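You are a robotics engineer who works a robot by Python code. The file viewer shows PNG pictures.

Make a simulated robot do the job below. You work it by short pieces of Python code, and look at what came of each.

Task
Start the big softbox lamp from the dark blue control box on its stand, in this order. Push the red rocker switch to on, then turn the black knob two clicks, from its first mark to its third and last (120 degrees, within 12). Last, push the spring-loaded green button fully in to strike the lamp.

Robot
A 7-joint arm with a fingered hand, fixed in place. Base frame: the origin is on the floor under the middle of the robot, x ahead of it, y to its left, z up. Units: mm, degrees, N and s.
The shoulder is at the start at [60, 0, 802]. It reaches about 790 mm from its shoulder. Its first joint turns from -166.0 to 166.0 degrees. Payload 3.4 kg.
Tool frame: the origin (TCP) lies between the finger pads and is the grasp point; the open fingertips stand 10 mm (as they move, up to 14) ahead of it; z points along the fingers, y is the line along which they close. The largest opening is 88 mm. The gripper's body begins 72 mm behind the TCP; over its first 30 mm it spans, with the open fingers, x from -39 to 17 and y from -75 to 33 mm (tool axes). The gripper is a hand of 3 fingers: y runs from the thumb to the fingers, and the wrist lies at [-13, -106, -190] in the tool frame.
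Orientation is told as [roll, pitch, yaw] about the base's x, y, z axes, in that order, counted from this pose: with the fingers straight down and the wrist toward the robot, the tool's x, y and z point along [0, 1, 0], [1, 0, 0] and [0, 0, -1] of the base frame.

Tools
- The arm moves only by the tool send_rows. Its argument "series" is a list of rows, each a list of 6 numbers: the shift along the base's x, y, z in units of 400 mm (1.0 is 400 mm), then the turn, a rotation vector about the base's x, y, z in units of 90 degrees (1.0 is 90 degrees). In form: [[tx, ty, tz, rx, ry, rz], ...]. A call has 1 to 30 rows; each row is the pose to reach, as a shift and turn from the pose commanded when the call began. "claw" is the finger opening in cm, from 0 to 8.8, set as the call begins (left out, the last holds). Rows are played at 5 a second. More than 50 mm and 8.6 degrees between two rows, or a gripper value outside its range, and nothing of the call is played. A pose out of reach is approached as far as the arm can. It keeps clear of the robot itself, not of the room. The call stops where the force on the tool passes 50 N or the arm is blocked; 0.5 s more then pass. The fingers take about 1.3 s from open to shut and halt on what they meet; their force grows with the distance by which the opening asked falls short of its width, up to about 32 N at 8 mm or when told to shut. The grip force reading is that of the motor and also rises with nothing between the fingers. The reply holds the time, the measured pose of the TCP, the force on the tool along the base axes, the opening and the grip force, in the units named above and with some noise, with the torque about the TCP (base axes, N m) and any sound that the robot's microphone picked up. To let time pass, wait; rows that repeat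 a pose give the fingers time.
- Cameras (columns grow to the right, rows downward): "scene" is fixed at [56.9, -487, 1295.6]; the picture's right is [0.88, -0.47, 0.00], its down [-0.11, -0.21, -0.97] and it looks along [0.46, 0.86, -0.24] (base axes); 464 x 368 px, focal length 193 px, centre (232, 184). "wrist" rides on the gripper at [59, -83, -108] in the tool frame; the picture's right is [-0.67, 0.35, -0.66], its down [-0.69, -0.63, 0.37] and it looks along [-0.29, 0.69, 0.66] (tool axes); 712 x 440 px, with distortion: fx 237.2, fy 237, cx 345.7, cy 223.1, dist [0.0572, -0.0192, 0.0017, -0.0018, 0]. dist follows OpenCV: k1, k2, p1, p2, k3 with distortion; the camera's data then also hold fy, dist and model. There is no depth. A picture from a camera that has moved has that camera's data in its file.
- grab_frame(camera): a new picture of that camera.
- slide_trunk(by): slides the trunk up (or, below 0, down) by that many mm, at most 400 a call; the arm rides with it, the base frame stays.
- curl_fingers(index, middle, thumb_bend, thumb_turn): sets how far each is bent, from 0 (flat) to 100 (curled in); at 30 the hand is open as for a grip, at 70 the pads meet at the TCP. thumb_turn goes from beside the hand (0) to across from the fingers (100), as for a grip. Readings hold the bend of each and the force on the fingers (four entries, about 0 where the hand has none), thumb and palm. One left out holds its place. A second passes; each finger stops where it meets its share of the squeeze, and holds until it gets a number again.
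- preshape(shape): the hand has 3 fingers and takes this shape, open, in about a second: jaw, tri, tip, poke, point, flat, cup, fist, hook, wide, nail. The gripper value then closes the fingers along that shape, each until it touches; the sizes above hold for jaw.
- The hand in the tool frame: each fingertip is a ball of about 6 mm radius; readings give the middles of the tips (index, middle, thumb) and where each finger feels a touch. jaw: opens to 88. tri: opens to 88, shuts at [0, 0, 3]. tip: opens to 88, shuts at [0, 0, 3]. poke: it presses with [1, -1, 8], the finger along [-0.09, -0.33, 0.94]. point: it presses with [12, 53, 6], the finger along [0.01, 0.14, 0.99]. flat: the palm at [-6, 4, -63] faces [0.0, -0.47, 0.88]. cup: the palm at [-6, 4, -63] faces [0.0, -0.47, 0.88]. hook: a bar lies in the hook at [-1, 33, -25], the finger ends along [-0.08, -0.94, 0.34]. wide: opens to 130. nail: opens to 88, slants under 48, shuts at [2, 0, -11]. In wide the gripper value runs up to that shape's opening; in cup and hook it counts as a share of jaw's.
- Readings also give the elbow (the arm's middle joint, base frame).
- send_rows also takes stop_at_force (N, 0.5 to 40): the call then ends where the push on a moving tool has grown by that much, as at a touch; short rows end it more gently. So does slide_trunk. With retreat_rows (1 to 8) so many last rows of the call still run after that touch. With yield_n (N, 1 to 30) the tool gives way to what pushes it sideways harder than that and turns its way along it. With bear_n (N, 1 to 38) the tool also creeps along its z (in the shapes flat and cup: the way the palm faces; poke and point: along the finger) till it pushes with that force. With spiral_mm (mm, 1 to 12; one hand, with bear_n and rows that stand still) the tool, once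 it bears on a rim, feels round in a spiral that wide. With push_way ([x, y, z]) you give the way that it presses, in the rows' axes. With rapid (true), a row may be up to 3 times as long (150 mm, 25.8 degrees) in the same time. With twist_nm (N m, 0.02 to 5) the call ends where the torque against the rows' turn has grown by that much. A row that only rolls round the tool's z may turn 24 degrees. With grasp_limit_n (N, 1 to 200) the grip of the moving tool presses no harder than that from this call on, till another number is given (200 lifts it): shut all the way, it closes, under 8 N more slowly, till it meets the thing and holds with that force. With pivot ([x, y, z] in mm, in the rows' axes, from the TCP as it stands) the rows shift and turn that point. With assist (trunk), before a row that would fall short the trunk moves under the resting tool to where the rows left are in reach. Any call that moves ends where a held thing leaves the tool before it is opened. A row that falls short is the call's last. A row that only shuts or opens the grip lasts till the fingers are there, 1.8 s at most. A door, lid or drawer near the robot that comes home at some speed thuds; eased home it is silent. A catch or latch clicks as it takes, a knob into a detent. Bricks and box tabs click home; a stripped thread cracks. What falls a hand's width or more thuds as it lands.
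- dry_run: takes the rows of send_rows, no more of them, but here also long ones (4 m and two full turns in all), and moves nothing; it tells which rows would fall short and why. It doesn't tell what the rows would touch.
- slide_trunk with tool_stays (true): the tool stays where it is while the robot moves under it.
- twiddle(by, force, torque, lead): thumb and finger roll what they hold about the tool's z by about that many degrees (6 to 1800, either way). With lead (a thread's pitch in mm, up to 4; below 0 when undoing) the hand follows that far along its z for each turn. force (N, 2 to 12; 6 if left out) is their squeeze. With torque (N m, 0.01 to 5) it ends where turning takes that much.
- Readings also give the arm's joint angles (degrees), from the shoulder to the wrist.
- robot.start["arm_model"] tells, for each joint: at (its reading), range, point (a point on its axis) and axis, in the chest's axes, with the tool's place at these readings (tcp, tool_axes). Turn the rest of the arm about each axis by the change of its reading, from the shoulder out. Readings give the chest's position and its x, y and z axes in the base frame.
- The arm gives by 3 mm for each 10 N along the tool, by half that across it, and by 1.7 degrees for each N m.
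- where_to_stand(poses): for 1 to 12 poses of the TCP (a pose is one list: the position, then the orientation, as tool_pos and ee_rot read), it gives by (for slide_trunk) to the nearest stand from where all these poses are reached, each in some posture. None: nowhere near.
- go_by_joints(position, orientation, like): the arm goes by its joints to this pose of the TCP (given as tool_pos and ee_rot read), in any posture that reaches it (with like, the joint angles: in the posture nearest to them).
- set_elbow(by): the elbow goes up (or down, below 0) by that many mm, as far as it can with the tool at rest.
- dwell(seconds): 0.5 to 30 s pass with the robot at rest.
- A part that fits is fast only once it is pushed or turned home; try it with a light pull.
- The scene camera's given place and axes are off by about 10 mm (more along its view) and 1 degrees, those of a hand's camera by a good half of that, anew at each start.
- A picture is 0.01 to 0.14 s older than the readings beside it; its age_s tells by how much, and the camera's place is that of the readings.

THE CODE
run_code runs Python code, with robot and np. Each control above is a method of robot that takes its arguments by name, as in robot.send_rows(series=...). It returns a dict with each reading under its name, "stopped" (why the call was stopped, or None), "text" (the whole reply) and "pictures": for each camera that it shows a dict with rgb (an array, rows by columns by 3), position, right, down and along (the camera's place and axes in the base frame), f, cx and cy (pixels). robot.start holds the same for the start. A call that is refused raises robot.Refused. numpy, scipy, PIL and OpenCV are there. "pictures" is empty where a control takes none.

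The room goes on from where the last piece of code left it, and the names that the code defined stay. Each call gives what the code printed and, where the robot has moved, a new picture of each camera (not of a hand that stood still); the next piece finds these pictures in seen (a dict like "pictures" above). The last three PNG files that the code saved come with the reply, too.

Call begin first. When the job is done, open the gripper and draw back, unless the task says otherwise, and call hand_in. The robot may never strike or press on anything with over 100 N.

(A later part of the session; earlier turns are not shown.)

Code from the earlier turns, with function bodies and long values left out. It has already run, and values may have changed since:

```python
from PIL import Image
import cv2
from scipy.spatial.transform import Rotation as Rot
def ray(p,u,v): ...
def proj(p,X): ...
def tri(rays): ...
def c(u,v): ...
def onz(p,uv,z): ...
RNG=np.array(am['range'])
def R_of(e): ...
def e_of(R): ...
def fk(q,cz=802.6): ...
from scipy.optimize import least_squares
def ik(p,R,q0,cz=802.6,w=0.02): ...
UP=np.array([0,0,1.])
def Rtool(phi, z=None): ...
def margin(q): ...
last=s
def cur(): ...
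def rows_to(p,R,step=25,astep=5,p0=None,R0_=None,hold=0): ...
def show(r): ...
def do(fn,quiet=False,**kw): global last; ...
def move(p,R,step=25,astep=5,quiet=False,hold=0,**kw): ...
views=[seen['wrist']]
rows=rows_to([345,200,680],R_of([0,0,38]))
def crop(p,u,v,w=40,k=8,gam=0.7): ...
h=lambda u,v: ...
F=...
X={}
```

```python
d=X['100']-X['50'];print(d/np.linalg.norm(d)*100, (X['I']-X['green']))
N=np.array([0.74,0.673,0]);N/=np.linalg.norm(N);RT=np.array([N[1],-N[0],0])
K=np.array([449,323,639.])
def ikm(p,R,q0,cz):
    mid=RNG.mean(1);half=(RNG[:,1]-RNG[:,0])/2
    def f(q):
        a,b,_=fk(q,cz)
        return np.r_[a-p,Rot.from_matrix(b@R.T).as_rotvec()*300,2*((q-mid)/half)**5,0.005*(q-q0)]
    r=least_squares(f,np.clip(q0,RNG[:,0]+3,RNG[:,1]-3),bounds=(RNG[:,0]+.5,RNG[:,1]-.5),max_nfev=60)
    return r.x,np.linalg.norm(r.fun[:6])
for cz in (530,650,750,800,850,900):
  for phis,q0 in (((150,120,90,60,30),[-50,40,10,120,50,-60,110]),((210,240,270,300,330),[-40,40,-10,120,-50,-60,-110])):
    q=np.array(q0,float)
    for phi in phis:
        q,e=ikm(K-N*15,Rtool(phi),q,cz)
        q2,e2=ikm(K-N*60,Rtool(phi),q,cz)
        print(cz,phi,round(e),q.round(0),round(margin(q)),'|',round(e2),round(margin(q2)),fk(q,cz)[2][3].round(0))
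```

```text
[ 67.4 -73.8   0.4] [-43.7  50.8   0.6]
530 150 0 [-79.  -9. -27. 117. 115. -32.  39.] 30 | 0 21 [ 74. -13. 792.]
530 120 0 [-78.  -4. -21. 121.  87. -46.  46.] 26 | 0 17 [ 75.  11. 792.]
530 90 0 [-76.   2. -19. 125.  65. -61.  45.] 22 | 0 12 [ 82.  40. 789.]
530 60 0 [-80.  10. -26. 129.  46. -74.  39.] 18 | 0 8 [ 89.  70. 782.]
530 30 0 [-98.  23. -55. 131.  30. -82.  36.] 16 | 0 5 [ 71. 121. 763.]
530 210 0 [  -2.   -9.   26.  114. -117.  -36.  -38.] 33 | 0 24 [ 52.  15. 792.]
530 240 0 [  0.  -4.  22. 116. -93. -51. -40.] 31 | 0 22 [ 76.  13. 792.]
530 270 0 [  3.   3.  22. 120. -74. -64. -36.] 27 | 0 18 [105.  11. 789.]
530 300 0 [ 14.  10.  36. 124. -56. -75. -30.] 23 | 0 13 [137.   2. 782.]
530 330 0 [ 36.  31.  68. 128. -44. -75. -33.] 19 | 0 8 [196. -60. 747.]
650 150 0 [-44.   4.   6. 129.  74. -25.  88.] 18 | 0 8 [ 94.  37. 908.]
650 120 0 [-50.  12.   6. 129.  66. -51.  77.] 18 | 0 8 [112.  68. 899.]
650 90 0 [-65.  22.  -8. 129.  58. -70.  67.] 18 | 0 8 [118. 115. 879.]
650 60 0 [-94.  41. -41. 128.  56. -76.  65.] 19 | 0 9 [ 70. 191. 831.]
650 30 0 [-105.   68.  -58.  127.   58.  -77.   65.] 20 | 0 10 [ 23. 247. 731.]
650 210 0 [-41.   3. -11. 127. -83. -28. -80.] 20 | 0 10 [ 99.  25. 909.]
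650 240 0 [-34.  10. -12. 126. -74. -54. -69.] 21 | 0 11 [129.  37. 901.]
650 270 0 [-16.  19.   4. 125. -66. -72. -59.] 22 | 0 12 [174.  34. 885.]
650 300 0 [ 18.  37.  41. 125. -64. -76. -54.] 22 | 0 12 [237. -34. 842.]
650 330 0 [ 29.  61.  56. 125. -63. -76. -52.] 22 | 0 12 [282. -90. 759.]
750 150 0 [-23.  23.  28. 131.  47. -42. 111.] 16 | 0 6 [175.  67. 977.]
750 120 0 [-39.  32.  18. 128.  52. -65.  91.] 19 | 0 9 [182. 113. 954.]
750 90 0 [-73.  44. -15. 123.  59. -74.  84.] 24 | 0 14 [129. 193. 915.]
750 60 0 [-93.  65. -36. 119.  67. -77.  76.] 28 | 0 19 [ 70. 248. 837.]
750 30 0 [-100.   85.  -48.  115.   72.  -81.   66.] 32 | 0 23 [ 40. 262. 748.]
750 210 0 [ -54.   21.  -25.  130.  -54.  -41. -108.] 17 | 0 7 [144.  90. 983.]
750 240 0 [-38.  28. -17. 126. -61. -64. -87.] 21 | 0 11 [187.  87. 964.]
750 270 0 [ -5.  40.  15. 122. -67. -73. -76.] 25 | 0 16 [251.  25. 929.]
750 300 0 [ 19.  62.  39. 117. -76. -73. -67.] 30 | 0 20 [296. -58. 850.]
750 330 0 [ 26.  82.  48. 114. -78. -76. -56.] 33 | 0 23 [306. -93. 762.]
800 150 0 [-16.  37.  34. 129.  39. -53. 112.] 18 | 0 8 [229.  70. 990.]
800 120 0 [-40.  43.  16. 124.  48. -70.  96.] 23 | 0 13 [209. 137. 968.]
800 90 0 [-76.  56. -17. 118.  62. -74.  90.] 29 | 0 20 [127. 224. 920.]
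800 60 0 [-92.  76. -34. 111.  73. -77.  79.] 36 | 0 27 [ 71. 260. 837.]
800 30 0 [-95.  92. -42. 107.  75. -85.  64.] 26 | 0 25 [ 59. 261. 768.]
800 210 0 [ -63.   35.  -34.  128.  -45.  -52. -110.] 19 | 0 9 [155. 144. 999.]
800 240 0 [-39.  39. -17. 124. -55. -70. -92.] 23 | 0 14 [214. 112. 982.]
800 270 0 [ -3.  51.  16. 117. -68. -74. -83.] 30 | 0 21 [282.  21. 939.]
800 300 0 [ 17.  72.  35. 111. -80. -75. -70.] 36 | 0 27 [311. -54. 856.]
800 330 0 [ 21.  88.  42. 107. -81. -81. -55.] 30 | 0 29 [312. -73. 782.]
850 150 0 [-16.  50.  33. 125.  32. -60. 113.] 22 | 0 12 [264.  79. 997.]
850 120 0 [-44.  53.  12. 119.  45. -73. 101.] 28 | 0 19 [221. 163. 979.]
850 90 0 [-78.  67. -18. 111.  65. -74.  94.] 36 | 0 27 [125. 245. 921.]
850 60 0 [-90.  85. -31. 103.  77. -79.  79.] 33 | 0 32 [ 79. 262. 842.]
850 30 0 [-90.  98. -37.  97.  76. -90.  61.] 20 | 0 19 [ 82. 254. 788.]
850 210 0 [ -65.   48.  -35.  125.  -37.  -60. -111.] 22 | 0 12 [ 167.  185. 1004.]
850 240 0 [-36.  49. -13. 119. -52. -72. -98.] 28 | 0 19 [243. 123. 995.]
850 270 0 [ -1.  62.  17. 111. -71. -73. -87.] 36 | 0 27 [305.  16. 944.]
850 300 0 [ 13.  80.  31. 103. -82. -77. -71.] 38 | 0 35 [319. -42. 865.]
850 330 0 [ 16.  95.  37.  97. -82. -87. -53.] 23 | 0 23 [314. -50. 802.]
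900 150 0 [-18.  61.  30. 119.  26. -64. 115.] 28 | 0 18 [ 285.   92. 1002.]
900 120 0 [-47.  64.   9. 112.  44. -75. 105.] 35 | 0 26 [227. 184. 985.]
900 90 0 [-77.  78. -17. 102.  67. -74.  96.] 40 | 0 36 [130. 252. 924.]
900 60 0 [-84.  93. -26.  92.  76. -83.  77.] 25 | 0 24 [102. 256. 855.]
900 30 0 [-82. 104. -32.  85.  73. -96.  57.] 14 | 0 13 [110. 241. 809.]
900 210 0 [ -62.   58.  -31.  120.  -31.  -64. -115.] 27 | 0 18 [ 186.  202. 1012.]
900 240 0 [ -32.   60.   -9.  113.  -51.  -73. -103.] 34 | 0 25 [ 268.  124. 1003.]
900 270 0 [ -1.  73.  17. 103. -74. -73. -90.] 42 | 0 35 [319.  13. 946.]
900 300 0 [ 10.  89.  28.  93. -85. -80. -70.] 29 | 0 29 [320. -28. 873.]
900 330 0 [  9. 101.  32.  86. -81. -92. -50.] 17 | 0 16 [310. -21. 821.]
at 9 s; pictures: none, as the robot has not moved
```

```python
do(robot.slide_trunk,by=50)
G=np.array([405,366,640.])
for phi in (270,240,90,120):
    p=G-N*120+RT*20+UP*20
    rows=rows_to(p,Rtool(phi),astep=6)
    print(phi,len(rows),robot.dry_run(series=rows)['text'])
    pc,Rc=cur();q=np.array(last['joint angles'])
    for row in rows[::3]+rows[-1:]:
        pp=pc+np.array(row[:3])*400;RR=Rot.from_rotvec(np.array(row[3:])*np.pi/2).as_matrix()@Rc
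        q,e=ikm(pp,RR,q,852)
        pts=np.array([[0,60,9],[0,-57,9],[59,-83,-108],[-13,-106,-190],[0,40,-70]])@RR.T+pp
        print('  ',round(e),q.round(0),((pts-K)@N).round(0))
```

```text
{'stopped': None, 'time_s': 10.5, 'tool_pos': [344.7, 200.1, 728.7], 'ee_rot': [-0.2, -0.3, 38.1], 'ft_force': [-0.4, 0.4, 0.3], 'wrist_torque': [-0.01, -0.01, -0.01], 'gripper_width': 87.5, 'gripper_force': 0.1, 'joint angles': [-47.1, -7.9, -15.9, 142.8, 16.3, 8.1, -22.8], 'elbow': [64.5, -10.5, 1113.6], 'chest position': [-0.2, 0.4, 851.9]}
270 21 would fall short: row 3, 4, 5, 6, 7, 8, 9, 10, 11, 12, 13, 14, 15, 16, 17, 18, 19, 20, 21 (row 3: joint 4 at its end (1 is at the shoulder); short by 6.0 mm and 7.0 degrees; another posture of the arm reaches the last pose; with assist the robot looks for a place from which the rows are in reach)
fingertips at the last pose, as now bent (base frame): [[299.0, 308.0, 656.0], [299.0, 310.0, 670.0], [364.0, 234.0, 661.0]]
   0 [-53.  -9. -21. 146.  15.   2. -26.] [ -98. -214. -247. -276. -123.]
   24 [-39.  -3.  -3. 146. -10. -12. -11.] [ -93. -205. -268. -300. -132.]
   46 [-45.   6.  -9. 146. -11. -30. -23.] [ -92. -193. -282. -321. -145.]
   55 [-44.  21. -10. 146. -18. -57. -34.] [ -94. -178. -288. -335. -159.]
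   42 [-32.  36.  -3. 146. -27. -82. -53.] [ -98. -160. -285. -341. -172.]
   16 [ -7.  44.  14. 146. -45. -85. -81.] [-104. -143. -272. -339. -183.]
   0 [  13.   54.   25.  143.  -65.  -76. -101.] [-111. -125. -250. -327. -191.]
   0 [  21.   61.   29.  137.  -78.  -67. -108.] [-115. -115. -232. -314. -194.]
240 24 would fall short: row 4, 5, 6, 7, 8, 9, 10, 11, 12, 13, 14, 15, 16, 17, 18, 19, 20, 21, 22, 23, 24 (row 4: joint 4 at its end (1 is at the shoulder); short by 6.0 mm and 8.0 degrees; another posture of the arm reaches the last pose; with assist the robot looks for a place from which the rows are in reach)
fingertips at the last pose, as now bent (base frame): [[305.0, 301.0, 632.0], [300.0, 308.0, 643.0], [360.0, 239.0, 686.0]]
   0 [-48.  -8. -15. 145.  14.   4. -25.] [ -98. -215. -246. -273. -121.]
   13 [-33.  -5.   4. 146.  -3.  -7. -20.] [ -94. -207. -264. -289. -128.]
   30 [-44.   1.  -4. 146.   1. -18. -38.] [ -93. -197. -278. -304. -138.]
   44 [-50.   8. -10. 146.  -6. -32. -46.] [ -95. -183. -287. -318. -150.]
   50 [-49.  19. -11. 146. -15. -49. -56.] [ -98. -168. -288. -328. -164.]
   44 [-44.  29.  -9. 146. -24. -67. -71.] [-103. -153. -282. -332. -176.]
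   29 [-37.  35.  -7. 146. -34. -76. -89.] [-108. -137. -268. -330. -186.]
   9 [ -29.   37.   -3.  146.  -45.  -77. -107.] [-112. -123. -248. -322. -192.]
   0 [ -24.   38.   -1.  145.  -51.  -75. -117.] [-115. -115. -232. -314. -194.]
90 20 would fall short: row 3, 4, 5, 6, 7, 8, 9, 10, 11, 12, 13, 14, 15, 16, 17, 18, 19, 20 (row 3: joint 4 at its end (1 is at the shoulder); short by 6.0 mm and 7.0 degrees; the last pose is in reach with the trunk moved by -100.0 mm; with assist the robot looks for a place from which the rows are in reach)
fingertips at the last pose, as now bent (base frame): [[365.0, 236.0, 666.0], [366.0, 236.0, 652.0], [297.0, 308.0, 661.0]]
   0 [-66.  -9. -35. 146.  22.   2. -25.] [ -98. -214. -240. -278. -123.]
   26 [-38.  -1.  -9. 146. -33. -15.  45.] [ -95. -203. -243. -306. -135.]
   50 [-42.  10. -11. 146. -13. -35.  42.] [ -94. -189. -245. -328. -148.]
   57 [-42.  30.  -2. 146.   8. -66.  46.] [ -97. -172. -246. -342. -163.]
   33 [-52.  43.   1. 146.  28. -89.  62.] [-102. -155. -245. -347. -176.]
   0 [-83.  50. -14. 145.  53. -84.  89.] [-107. -137. -241. -340. -187.]
   0 [-100.   60.  -20.  134.   77.  -75.  101.] [-113. -120. -234. -322. -193.]
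   0 [-102.   63.  -21.  130.   84.  -73.  103.] [-115. -115. -232. -314. -194.]
120 23 would fall short: row 3, 4, 5, 6, 7, 8, 9, 10, 11, 12, 13, 14, 15, 16, 17, 18, 19, 20, 21, 22, 23 (row 3: joint 4 at its end (1 is at the shoulder); short by 2.0 mm and 3.0 degrees; the last pose is in reach with the trunk moved by -50.0 mm; with assist the robot looks for a place from which the rows are in reach)
fingertips at the last pose, as now bent (base frame): [[362.0, 239.0, 641.0], [359.0, 244.0, 628.0], [302.0, 303.0, 686.0]]
   0 [-60.  -9. -29. 145.  25.   4. -28.] [ -98. -214. -238. -274. -122.]
   14 [-39.  -4. -11. 146. -50. -11.  64.] [ -96. -205. -235. -294. -130.]
   34 [-39.   4. -10. 146. -27. -22.  57.] [ -96. -192. -233. -313. -142.]
   50 [-44.  14. -12. 146.  -9. -37.  61.] [ -98. -178. -232. -328. -156.]
   53 [-45.  27.  -3. 146.  12. -57.  67.] [-102. -162. -232. -337. -169.]
   37 [-47.  37.   6. 146.  29. -75.  80.] [-106. -147. -233. -339. -181.]
   11 [-61.  40.   3. 146.  44. -77.  99.] [-111. -132. -233. -333. -189.]
   0 [-73.  43.  -1. 141.  59. -74. 115.] [-114. -118. -232. -320. -193.]
   0 [-77.  45.  -2. 139.  65. -72. 119.] [-115. -115. -232. -314. -194.]
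at 10 s; pictures: scene, wrist
```

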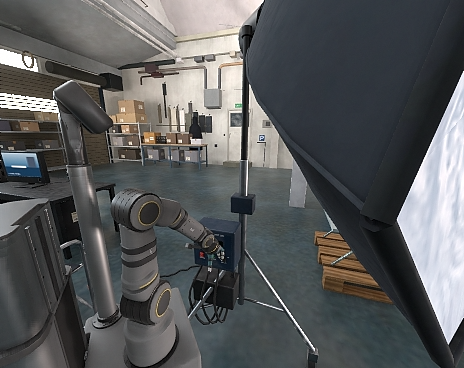

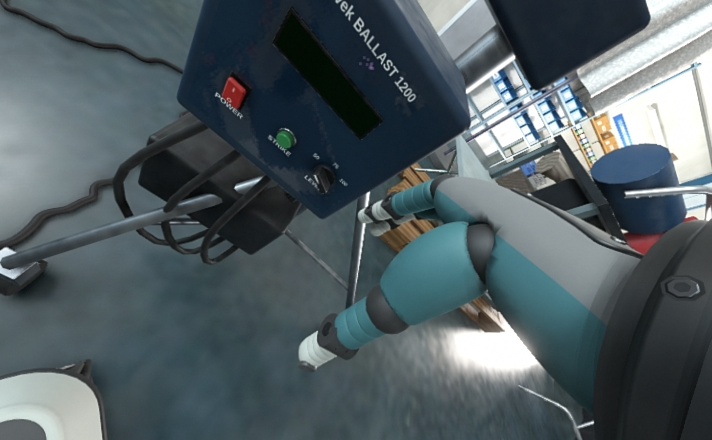

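```python
views.append(seen['wrist'])
HP=np.array([[0,60,9],[0,-57,9],[59,-83,-108],[-13,-106,-190],[0,40,-70]])
def path_check(qa,qb,cz,n=10):
    for t in np.linspace(0,1,n+1):
        q=qa+(qb-qa)*t;p,R,J=fk(q,cz)
        pts=HP@R.T+p
        print(round(t,2),p.round(0),e_of(R).round(0),'N',((pts-K)@N).round(0),'minz',pts[:,2].min().round(0),'wrist',J[5].round(0))
qa=np.array(last['joint angles'])
pt=G-N*110+UP*10
qb,e=ikm(pt,Rtool(100),np.array([-90,60,-15,130,75,-73,103.]),852);print(qb,e)
path_check(qa,qb,852)
```

```text
[-97.7  58.7 -16.  127.6  81.3 -71.2 105.2] 0.005036233929358934
0.0 [345. 200. 730.] [-0. -0. 38.] N [ -99. -216. -238. -267. -120.] minz 720.0 wrist [269. 124. 919.]
0.1 [349. 236. 715.] [ 9. -2. 26.] N [ -74. -187. -204. -252.  -99.] minz 704.0 wrist [266. 150. 897.]
0.2 [351. 267. 700.] [17. -2. 14.] N [ -56. -159. -175. -241.  -87.] minz 689.0 wrist [258. 175. 874.]
0.3 [353. 292. 684.] [25. -1.  2.] N [ -43. -133. -152. -234.  -81.] minz 675.0 wrist [247. 197. 849.]
0.4 [355. 309. 669.] [32. -0. -9.] N [ -38. -110. -136. -232.  -83.] minz 661.0 wrist [232. 217. 823.]
0.5 [356. 320. 655.] [ 39.   1. -20.] N [ -38.  -93. -129. -235.  -91.] minz 647.0 wrist [214. 233. 796.]
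0.6 [355. 324. 644.] [ 47.   3. -30.] N [ -44.  -80. -131. -242. -105.] minz 636.0 wrist [194. 244. 768.]
0.7 [352. 322. 638.] [ 56.   4. -38.] N [ -55.  -75. -142. -252. -122.] minz 629.0 wrist [173. 251. 740.]
0.8 [347. 315. 637.] [ 66.   6. -44.] N [ -69.  -77. -161. -267. -142.] minz 627.0 wrist [152. 253. 711.]
0.9 [337. 305. 641.] [ 78.   8. -47.] N [ -86.  -87. -188. -284. -163.] minz 631.0 wrist [131. 251. 683.]
1.0 [324. 292. 650.] [ 90.  10. -48.] N [-105. -105. -222. -304. -184.] minz 640.0 wrist [112. 243. 656.]
at 10 s; pictures: none, as the robot has not moved
```

```python
do(robot.preshape,shape='poke');print(last['fingertips'],last['bend'])
def rows_from(poses):
    pc,Rc=cur()
    return [[float(x) for x in np.r_[(p-pc)/400,Rot.from_matrix(R@Rc.T).as_rotvec()/(np.pi/2)]] for p,R in poses]
qa=np.array(last['joint angles'])
poses=[]
for t in np.linspace(0,1,27)[1:]:
    p,R,_=fk(qa+(qb-qa)*t,852);poses.append((p-N*15*np.sin(np.pi*t),R))
rows=rows_from(poses)
print(robot.dry_run(series=rows)['text'])
```

```text
{'stopped': None, 'time_s': 12.1, 'tool_pos': [345.0, 200.0, 728.9], 'ee_rot': [-0.2, -0.5, 38.2], 'ft_force': [0.4, 0.7, -0.4], 'wrist_torque': [0.02, 0.06, 0.0], 'gripper_width': 0.0, 'gripper_force': 0.1, 'joint angles': [-46.8, -8.1, -15.6, 142.7, 16.0, 8.3, -22.6], 'elbow': [62.9, -8.8, 1114.7], 'chest position': [0.1, 1.5, 851.1]}
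[[2.1, 3.3, 3.6], [-7.6, -1.8, -36.5], [10.0, 0.7, -30.0]] [69.0, 91.0, 100.0, 91.0]
every row is in reach
fingertips at the last pose, as now bent (base frame): [[328.0, 292.0, 652.0], [294.0, 270.0, 643.0], [303.0, 271.0, 660.0]]
at 12 s; pictures: scene, wrist
```

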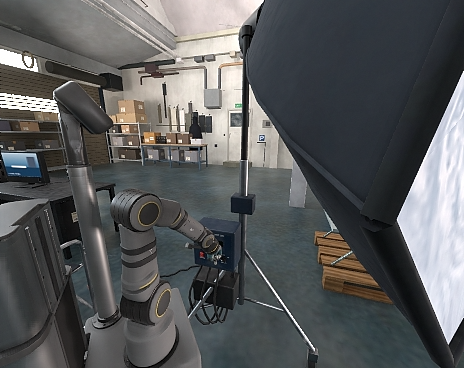

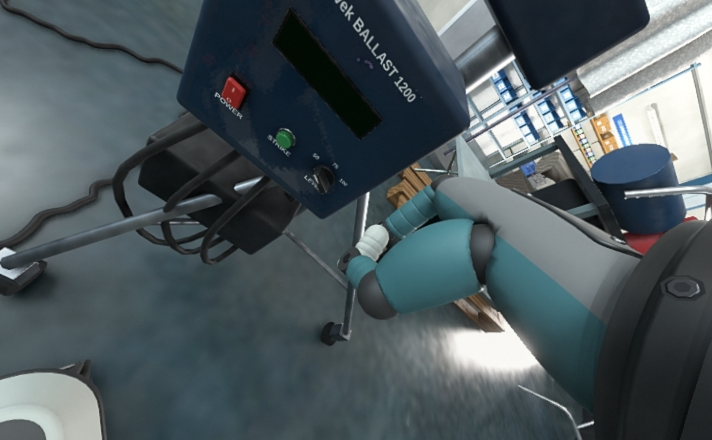

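```python
def snap():
    p=robot.grab_frame(camera='wrist')['pictures']['wrist'];views.append(p);return p
for seg in (poses[:9],poses[9:17],poses[17:]):
    r=do(robot.send_rows,series=rows_from(seg+seg[-1:]),stop_at_force=10)
    snap()
    if r['stopped']: break
Image.fromarray(np.vstack([v['rgb'] for v in views[-3:-1]])).save('a.png')
```

```text
{'stopped': None, 'time_s': 16.8, 'tool_pos': [344.1, 292.9, 677.1], 'ee_rot': [28.3, -0.5, -3.1], 'ft_force': [0.5, 0.1, 0.3], 'wrist_torque': [0.0, -0.03, 0.03], 'gripper_width': 0.0, 'gripper_force': 0.0, 'joint angles': [-60.1, 12.7, -11.4, 140.5, 38.1, -20.5, 21.4], 'elbow': [111.5, 74.3, 1098.4], 'chest position': [-1.7, -0.4, 851.4]}
{'stopped': None, 'time_s': 19.2, 'tool_pos': [344.8, 313.9, 640.5], 'ee_rot': [52.0, 3.5, -34.0], 'ft_force': [-0.2, 0.5, 0.4], 'wrist_torque': [0.01, -0.01, 0.01], 'gripper_width': 0.0, 'gripper_force': 0.1, 'joint angles': [-65.2, 33.1, -0.9, 135.6, 56.9, -51.1, 57.1], 'elbow': [131.0, 154.8, 1053.4], 'chest position': [-1.7, -0.2, 851.4]}
{'stopped': None, 'time_s': 21.7, 'tool_pos': [323.5, 292.9, 652.0], 'ee_rot': [90.3, 9.9, -47.6], 'ft_force': [-0.5, 0.2, -0.3], 'wrist_torque': [-0.02, -0.02, 0.0], 'gripper_width': 0.0, 'gripper_force': 0.1, 'joint angles': [-73.4, 56.0, 3.9, 127.7, 69.9, -88.5, 100.5], 'elbow': [126.1, 227.2, 971.0], 'chest position': [-1.8, -0.1, 851.4]}
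at 22 s; pictures: scene, wrist, a.png
```

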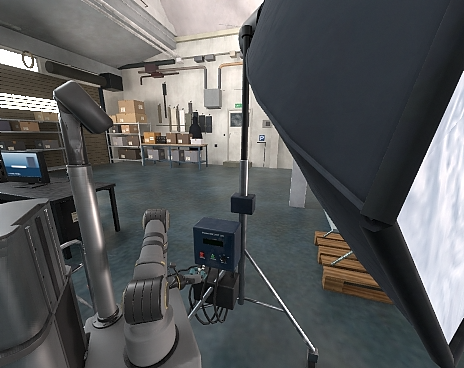

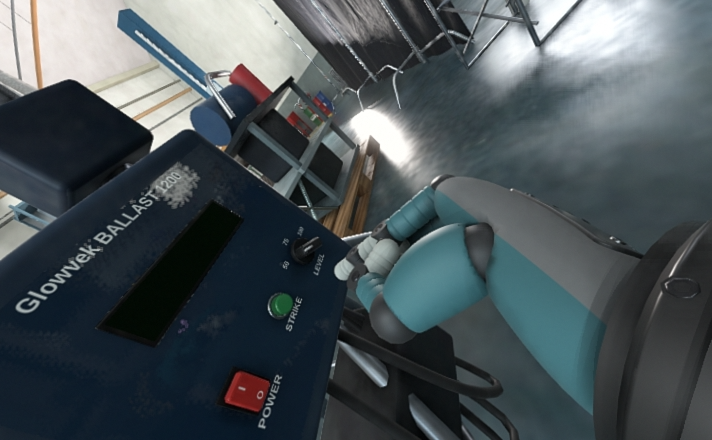

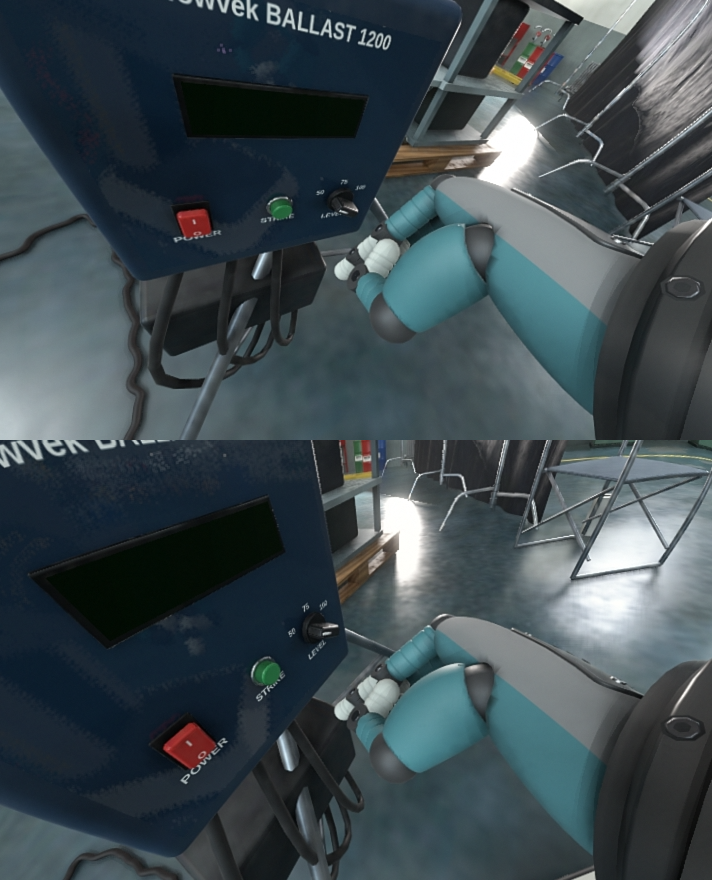

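```python
def rect(p,O,n,off=0,ur=(-175,55),vr=(-35,185),k=3,gam=0.75):
    rt=np.array([n[1],-n[0],0])
    us=np.arange(ur[0],ur[1],1/k);vs=np.arange(vr[1],vr[0],-1/k)
    U,V=np.meshgrid(us,vs)
    P=O-n*off+U.reshape(-1,1)*rt+V.reshape(-1,1)*UP
    Xc=P-p['position'];x=(Xc@p['right']);y=Xc@p['down'];z=Xc@p['along']
    x=x/z;y=y/z;k1,k2,p1,p2,_=p['dist'];r2=x*x+y*y;f=1+k1*r2+k2*r2*r2
    u=(x*f+2*p1*x*y+p2*(r2+2*x*x))*p['f']+p['cx'];v=(y*f+p1*(r2+2*y*y)+2*p2*x*y)*p['fy']+p['cy']
    bad=(z<0)|(r2>4);u[bad]=-10
    im=cv2.remap(p['rgb'],u.reshape(U.shape).astype(np.float32),v.reshape(U.shape).astype(np.float32),cv2.INTER_CUBIC)
    return (255*(im/255.)**gam).astype(np.uint8)
ims=[rect(v,K,N,k=2) for v in views]
ims+= [ims[0]*0]*(8-len(ims))
Image.fromarray(np.vstack([np.hstack(ims[:4]),np.hstack(ims[4:])])).save('a.png');print(len(views))
```

```text
7
at 22 s; pictures: a.png
```

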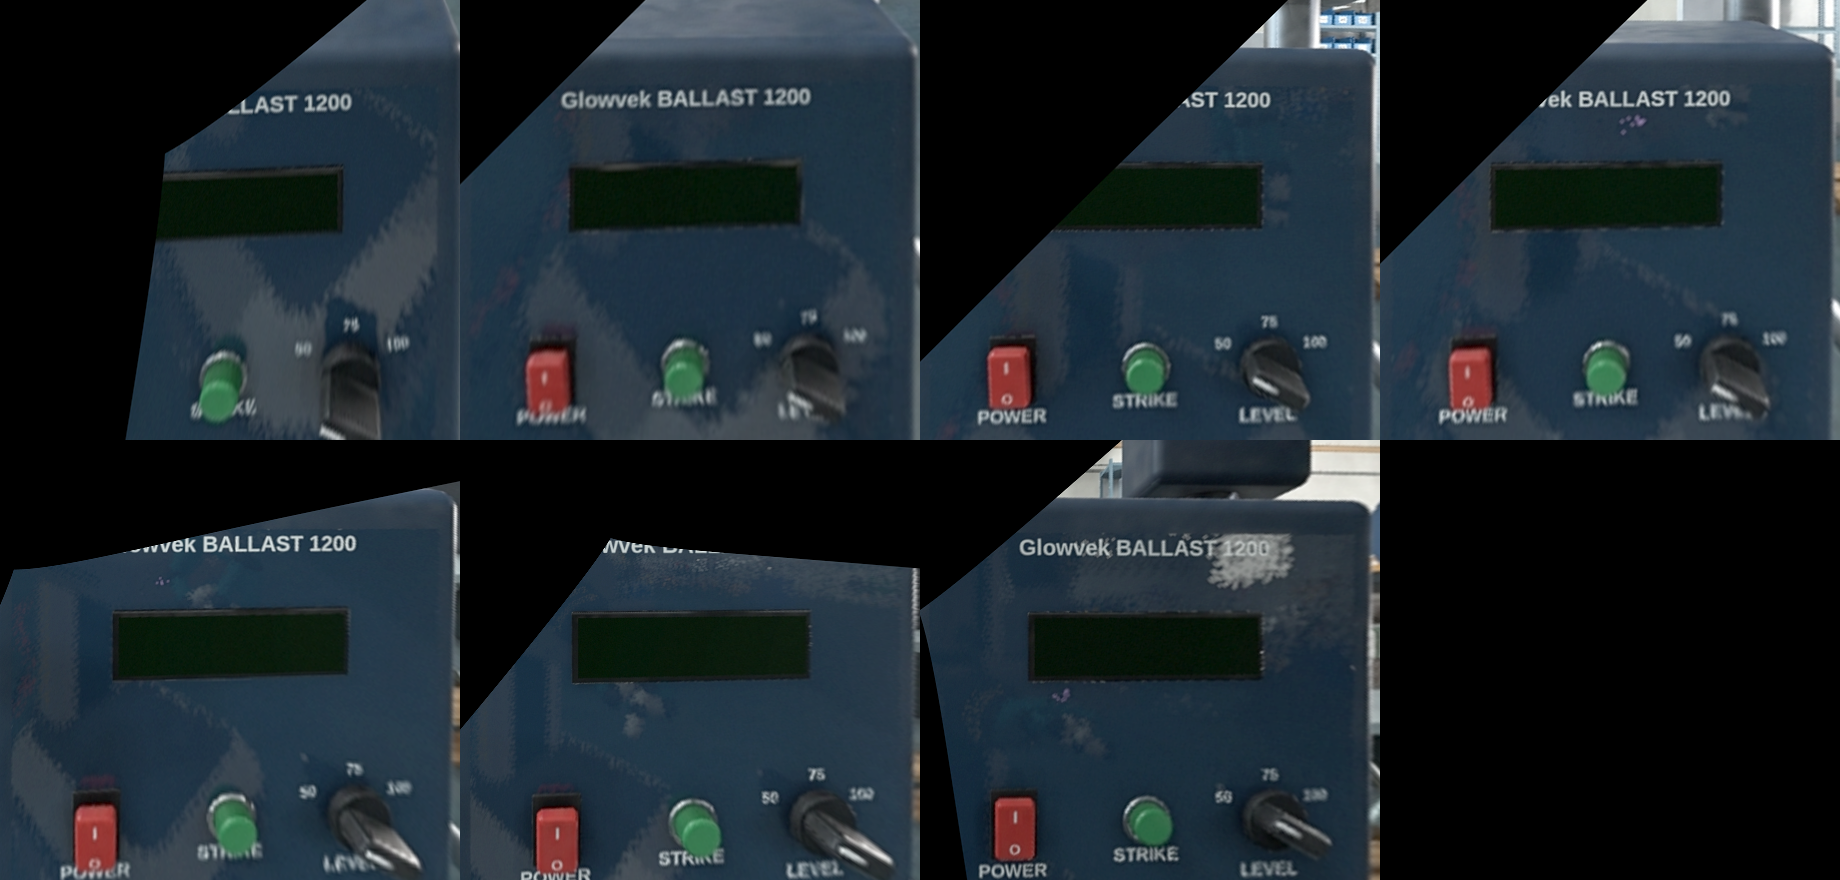

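```python
feat={'50':(304,357,8,6),'75':(350,334,8,6),'100':(395,355,9,6),'POWER':(93,431,19,5),'STRIKE':(226,414,18,5),'LEVEL':(349,429,16,5),
      'dtl':(109,174,9,9),'dbl':(109,240,9,9),'dtr':(341,175,9,9),'dbr':(341,240,9,9),'BAL':(218,108,14,8),'AST':(272,109,14,8),'vek':(170,108,12,8),'Glo':(118,108,12,8),'1200':(326,109,14,8)}
UR=(-175,55);VR=(-45,185);k=3
def gray(a): return cv2.GaussianBlur(cv2.cvtColor(a,cv2.COLOR_RGB2GRAY),(0,0),1.2).astype(np.float32)
def match_all(vs,O,n,ref,thr=0.72):
    rt=np.array([n[1],-n[0],0]);obs=[]
    g0=gray(rect(ref,K,N,ur=UR,vr=VR,k=k))
    for i,v in enumerate(vs):
        rc=rect(v,O,n,ur=UR,vr=VR,k=k);g=gray(rc)
        for name,(a,b,w,hh) in feat.items():
            a=int(a*1.5);b=int(b*1.5);w*=k;hh*=k
            T=g0[b-hh:b+hh+1,a-w:a+w+1];m=24
            y0=max(0,b-hh-m);x0=max(0,a-w-m)
            Sx=g[y0:b+hh+1+m,x0:a+w+1+m]
            res=cv2.matchTemplate(Sx,T,cv2.TM_CCOEFF_NORMED)
            _,mx,_,(xx,yy)=cv2.minMaxLoc(res)
            if mx<thr or xx in(0,res.shape[1]-1) or yy in (0,res.shape[0]-1): continue
            dx=(res[yy,xx-1]-res[yy,xx+1])/(2*(res[yy,xx-1]-2*mx+res[yy,xx+1]));dy=(res[yy-1,xx]-res[yy+1,xx])/(2*(res[yy-1,xx]-2*mx+res[yy+1,xx]))
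            A=x0+xx+w+dx;B=y0+yy+hh+dy
            if (rc[int(B)-hh:int(B)+hh,int(A)-w:int(A)+w].sum(2)==0).mean()>0.02: continue
            P=O+rt*(UR[0]+A/k)+UP*(VR[1]-B/k)
            obs.append((i,name,proj(v,P)[0],mx))
    return obs
REF=views[6]
obs=match_all(views,K,N,REF)
for i in range(len(views)): print(i,[o[1] for o in obs if o[0]==i])
def corr(p,x,e=None):
    Rc=np.c_[p['right'],p['down'],p['along']];q=dict(p)
    pos=p['position']+Rc@x[:3];R=Rc@Rot.from_rotvec(np.radians(x[3:6])).as_matrix()
    if e is not None:
        pos=pos+e[:3];R=Rot.from_rotvec(np.radians(e[3:])).as_matrix()@R
    q.update(position=pos,right=R[:,0],down=R[:,1],along=R[:,2]);return q
def BA(vs,obs):
    names=sorted({o[1] for o in obs});nv=len(vs)
    x0=np.r_[np.zeros(6),np.degrees(np.arctan2(N[1],N[0])),0,np.zeros(6*nv),np.array([[UR[0]+feat[n][0]/2,VR[1]-feat[n][1]/2] for n in names]).ravel()]
    def unpack(x):
        a=np.radians(x[6]);n=np.array([np.cos(a),np.sin(a),0]);rt=np.array([n[1],-n[0],0])
        uv=x[8+6*nv:].reshape(-1,2)
        pts={nm:K+n*(x[7]-(1.0 if nm[0]=='d' else 0))+rt*u+UP*v for nm,(u,v) in zip(names,uv)}
        return n,pts,x[8:8+6*nv].reshape(nv,6)
    def f(x):
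        n,pts,E=unpack(x);cs=[corr(v,x[:6],e) for v,e in zip(vs,E)]
        r=[]
        for i in range(nv):
            oo=[o for o in obs if o[0]==i]
            if oo: r.append(((proj(cs[i],np.array([pts[o[1]] for o in oo]))-np.array([o[2] for o in oo]))/0.5).ravel())
        return np.r_[np.concatenate(r),x[:3]/4,x[3:6]/0.5,(E/[.6,.6,.6,.15,.15,.15]).ravel()]
    r=least_squares(f,x0,loss='soft_l1')
    cov=np.linalg.inv(r.jac.T@r.jac)
    return r.x,unpack(r.x),np.sqrt(np.diag(cov))[:8],r.fun
xb,(Nb,pts,E),sd,fun=BA(views,obs)
np.set_printoptions(precision=2)
print(xb[:8],sd,np.abs(fun[:2*len(obs)]).mean()*.5);print(E)
for n_,p_ in pts.items(): print(n_,p_)
```

```text
0 ['50', '75', '100', 'dtr', 'dbr']
1 ['POWER', 'dtl', 'dbl', 'dtr', 'BAL', 'AST', 'vek', 'Glo']
2 ['50', '75', '100', 'POWER', 'STRIKE', 'LEVEL', 'dtr', 'dbr']
3 ['POWER', 'dbl', 'dtr', 'dbr', 'BAL', 'AST']
4 ['50', '75', '100', 'POWER', 'STRIKE', 'dtl', 'dbl', 'dtr', 'dbr', 'AST']
5 ['50', '75', '100', 'POWER', 'STRIKE', 'LEVEL', 'dtl', 'dbl', 'dtr', 'dbr']
6 ['50', '75', '100', 'POWER', 'STRIKE', 'LEVEL', 'dtl', 'dbl', 'dtr', 'dbr', 'BAL', 'AST', 'vek', 'Glo', '1200']
[-5.51 -0.43 -2.34 -0.12  0.25  0.11 44.48 -0.84] [0.94 0.89 2.39 0.19 0.19 0.22 0.36 1.26] 0.2692893163153571
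[[-0.09  0.19  0.21  0.   -0.03  0.04]
 [-0.15 -0.15 -0.12 -0.1   0.03  0.06]
 [ 0.09  0.1   0.1   0.01 -0.06  0.01]
 [-0.31 -0.13  0.   -0.01  0.06  0.05]
 [ 0.4  -0.02 -0.1   0.02  0.04 -0.06]
 [-0.44  0.07  0.12  0.02 -0.01 -0.03]
 [ 0.65 -0.06 -0.22  0.07  0.06 -0.05]]
100 [461.8  308.77 650.93]
1200 [437.8  333.21 772.63]
50 [429.53 341.64 650.88]
75 [445.88 324.98 661.57]
AST [418.82 352.54 772.63]
BAL [400.01 371.69 772.8 ]
Glo [365.77 406.56 772.66]
LEVEL [445.31 325.57 614.81]
POWER [356.38 416.12 617.07]
STRIKE [402.2  369.46 623.56]
dbl [361.6  409.38 709.19]
dbr [442.2  327.31 708.57]
dtl [361.86 409.12 740.41]
dtr [441.94 327.57 739.36]
vek [383.51 388.49 772.72]
at 22 s; pictures: none, as the robot has not moved
```

```python
N0,RT0,K0=N.copy(),RT.copy(),K.copy()
N=Nb.copy();RT=np.array([N[1],-N[0],0])
O=(pts['50']+pts['100'])/2;O[2]=637.5
def PW(u,v,hh): return O+RT*u+UP*v-N*hh
def PL(P): d=np.array(P)-O;return np.array([d@RT,d@UP,-d@N])
cv=[corr(v,xb[:6],e) for v,e in zip(views,E)]
print(O,[PL(c_['position']) for c_ in cv])
def grid(p,off,ur,vr,k=6,st=10):
    im=rect(p,O,N,off,ur,vr,k).copy()
    for u in range(int(np.ceil(ur[0]/st))*st,int(ur[1]),st):
        for v in range(int(np.ceil(vr[0]/st))*st,int(vr[1]),st):
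            cv2.circle(im,(int((u-ur[0])*k),int((vr[1]-v)*k)),1,(255,255,0),-1)
    return im
Image.fromarray(np.vstack([grid(cv[i],0,(-150,50),(-35,25),7) for i in (2,5,6)])).save('a.png')
```

```text
[445.67 325.2  637.5 ] [array([  5.06, 298.52, 206.78]), array([-34.35, 259.46, 255.49]), array([-54.3 , 147.46, 238.92]), array([-54.7 , 196.16, 238.8 ]), array([-116.53,  163.01,  150.42]), array([-131.88,  123.41,  138.82]), array([-141.8 ,   91.23,  213.03])]
at 22 s; pictures: a.png
```

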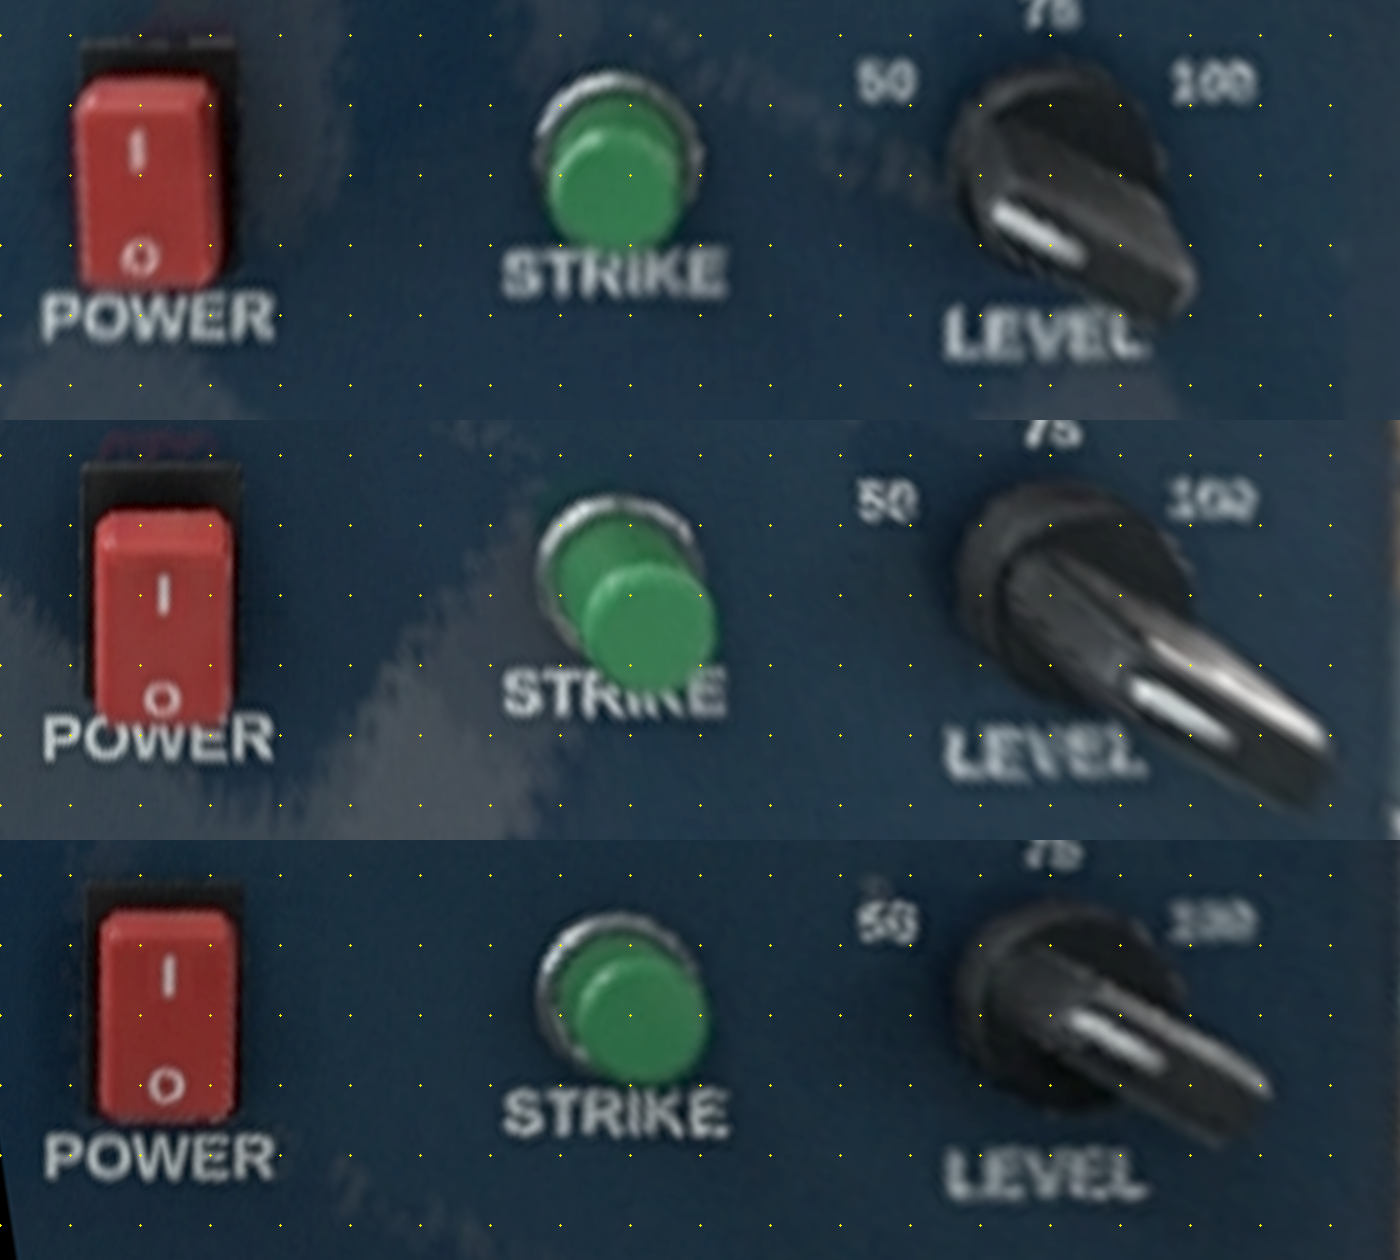

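```python
def t3(l):
    rs=[]
    for j,(i,(a,b)) in enumerate(zip((2,5,6),l)):
        P=PW(-150+a/7,25-(b-420*j)/7,0);o=cv[i]['position'];d=P-o;rs.append((o,d/np.linalg.norm(d)))
    X,e=tri(rs);return PL(X),np.round(e,1)
print('I',t3([(138,150),(163,594),(169,976)]))
print('O',t3([(140,259),(162,698),(166,1086)]))
print('rock top edge',t3([(146,105),(164,548),(170,935)]))
print('rock bot edge',t3([(146,288),(162,724),(167,1122)]))
print('green',t3([(614,192),(650,626),(642,1021)]))
print('line out',t3([(996,208),(1135,684),(1072,1017)]))
print('line in',t3([(1081,258),(1232,741),(1162,1066)]))
print('bar end',t3([(1170,311),(1316,792),(1245,1120)]))
Image.fromarray(np.vstack([np.hstack([grid(cv[i],off,(-30,30),(-30,30),8) for i in (2,4,5,6)]) for off in (6,24)])).save('a.png')
```

```text
I (array([-126.87,   10.04,   11.01]), array([0.2, 0.3, 0.2]))
O (array([-127.08,   -5.86,    9.03]), array([0.1, 0.1, 0.1]))
rock top edge (array([-126.56,   14.87,    9.17]), array([0.4, 0.5, 0.2]))
rock bot edge (array([-126.93,  -11.69,    6.72]), array([0.2, 0.2, 0.4]))
green (array([-61.79,   3.07,   8.58]), array([0.2, 0.3, 0.2]))
line out (array([-12.18,   9.82,  23.02]), array([0.1, 0.4, 0.4]))
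line in (array([-1.41,  3.9 , 23.81]), array([0.1, 0.3, 0.3]))
bar end (array([10.46, -3.86, 22.25]), array([0. , 0.2, 0.3]))
at 22 s; pictures: a.png
```

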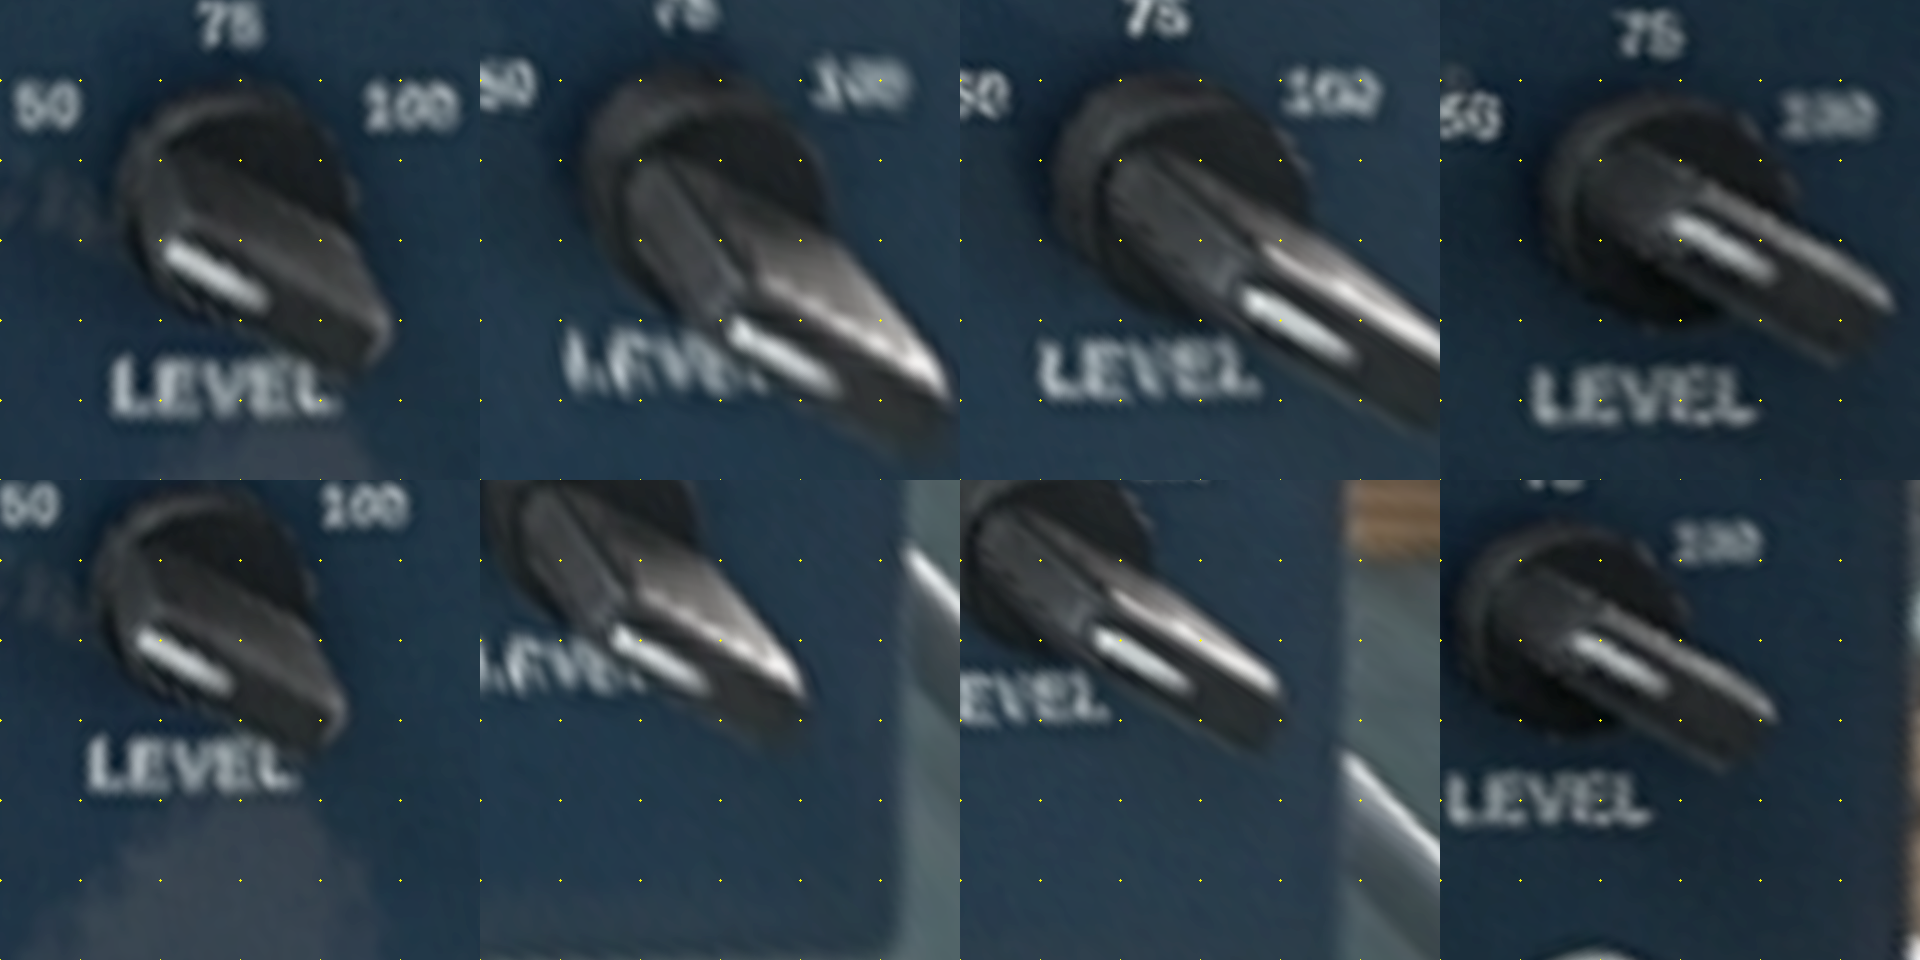

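```python
print(last['fingertips'],last['bend'])
def tipw(i=0):
    p,R=cur();return p+R@np.array(last['fingertips'][i])
Rp=Rtool(100,N*np.cos(np.radians(14))+RT*np.sin(np.radians(14)))
tip=np.array(last['fingertips'][0])
print('finger dir',[(Rp@np.array([-0.09,-0.33,0.94]))@a for a in (RT,UP,N)])
def tip_to(u,v,hh,R,tipv=None,**kw):
    t=tip if tipv is None else tipv
    return move(PW(u,v,hh)-R@t,R,**kw)
tgt=PW(-127,12,11+6+25)-Rp@tip
print(robot.dry_run(series=rows_to(tgt,Rp))['text'])
print(robot.dry_run(series=rows_to(tgt+N*35,Rp))['text'])
r=tip_to(-127,12,42,Rp,stop_at_force=5,hold=2)
print(PL(tipw()))
p=snap()
def mark(p,P,k=2):
    im=np.array(Image.fromarray(p['rgb']).resize((712*k,440*k),Image.BICUBIC));pc=corr(p,xb[:6])
    for X_ in P:
        u,v=proj(pc,X_)[0];cv2.circle(im,(int((u+.5)*k),int((v+.5)*k)),3,(255,255,0),-1)
    return im
Image.fromarray(mark(p,[tipw(0),tipw(1),tipw(2),PW(-127,10,11),PW(-61.8,3,8.6)])).save('a.png')
```

```text
[[4.0, -3.0, 1.1], [-7.9, -2.1, -38.3], [4.8, -3.1, -34.5]] [72.0, 93.0, 100.0, 100.0]
finger dir [np.float64(-0.10324506680972606), np.float64(-0.029546839201100353), np.float64(0.9945186978999838)]
every row is in reach
fingertips at the last pose, as now bent (base frame): [[326.0, 387.0, 648.0], [291.0, 368.0, 637.0], [296.0, 369.0, 650.0]]
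every row is in reach
fingertips at the last pose, as now bent (base frame): [[351.0, 411.0, 648.0], [316.0, 393.0, 637.0], [321.0, 393.0, 650.0]]
{'stopped': None, 'time_s': 25.9, 'tool_pos': [326.6, 382.8, 643.6], 'ee_rot': [89.8, 10.2, -59.8], 'ft_force': [0.7, -0.4, 0.0], 'wrist_torque': [0.03, 0.0, -0.01], 'gripper_width': 0.0, 'gripper_force': 0.2, 'joint angles': [-74.2, 64.7, 9.1, 97.0, 84.2, -90.0, 78.9], 'elbow': [120.3, 239.4, 932.0], 'chest position': [-1.8, 0.0, 851.4]}
[-126.42   10.56   42.96]
at 26 s; pictures: scene, wrist, a.png
```

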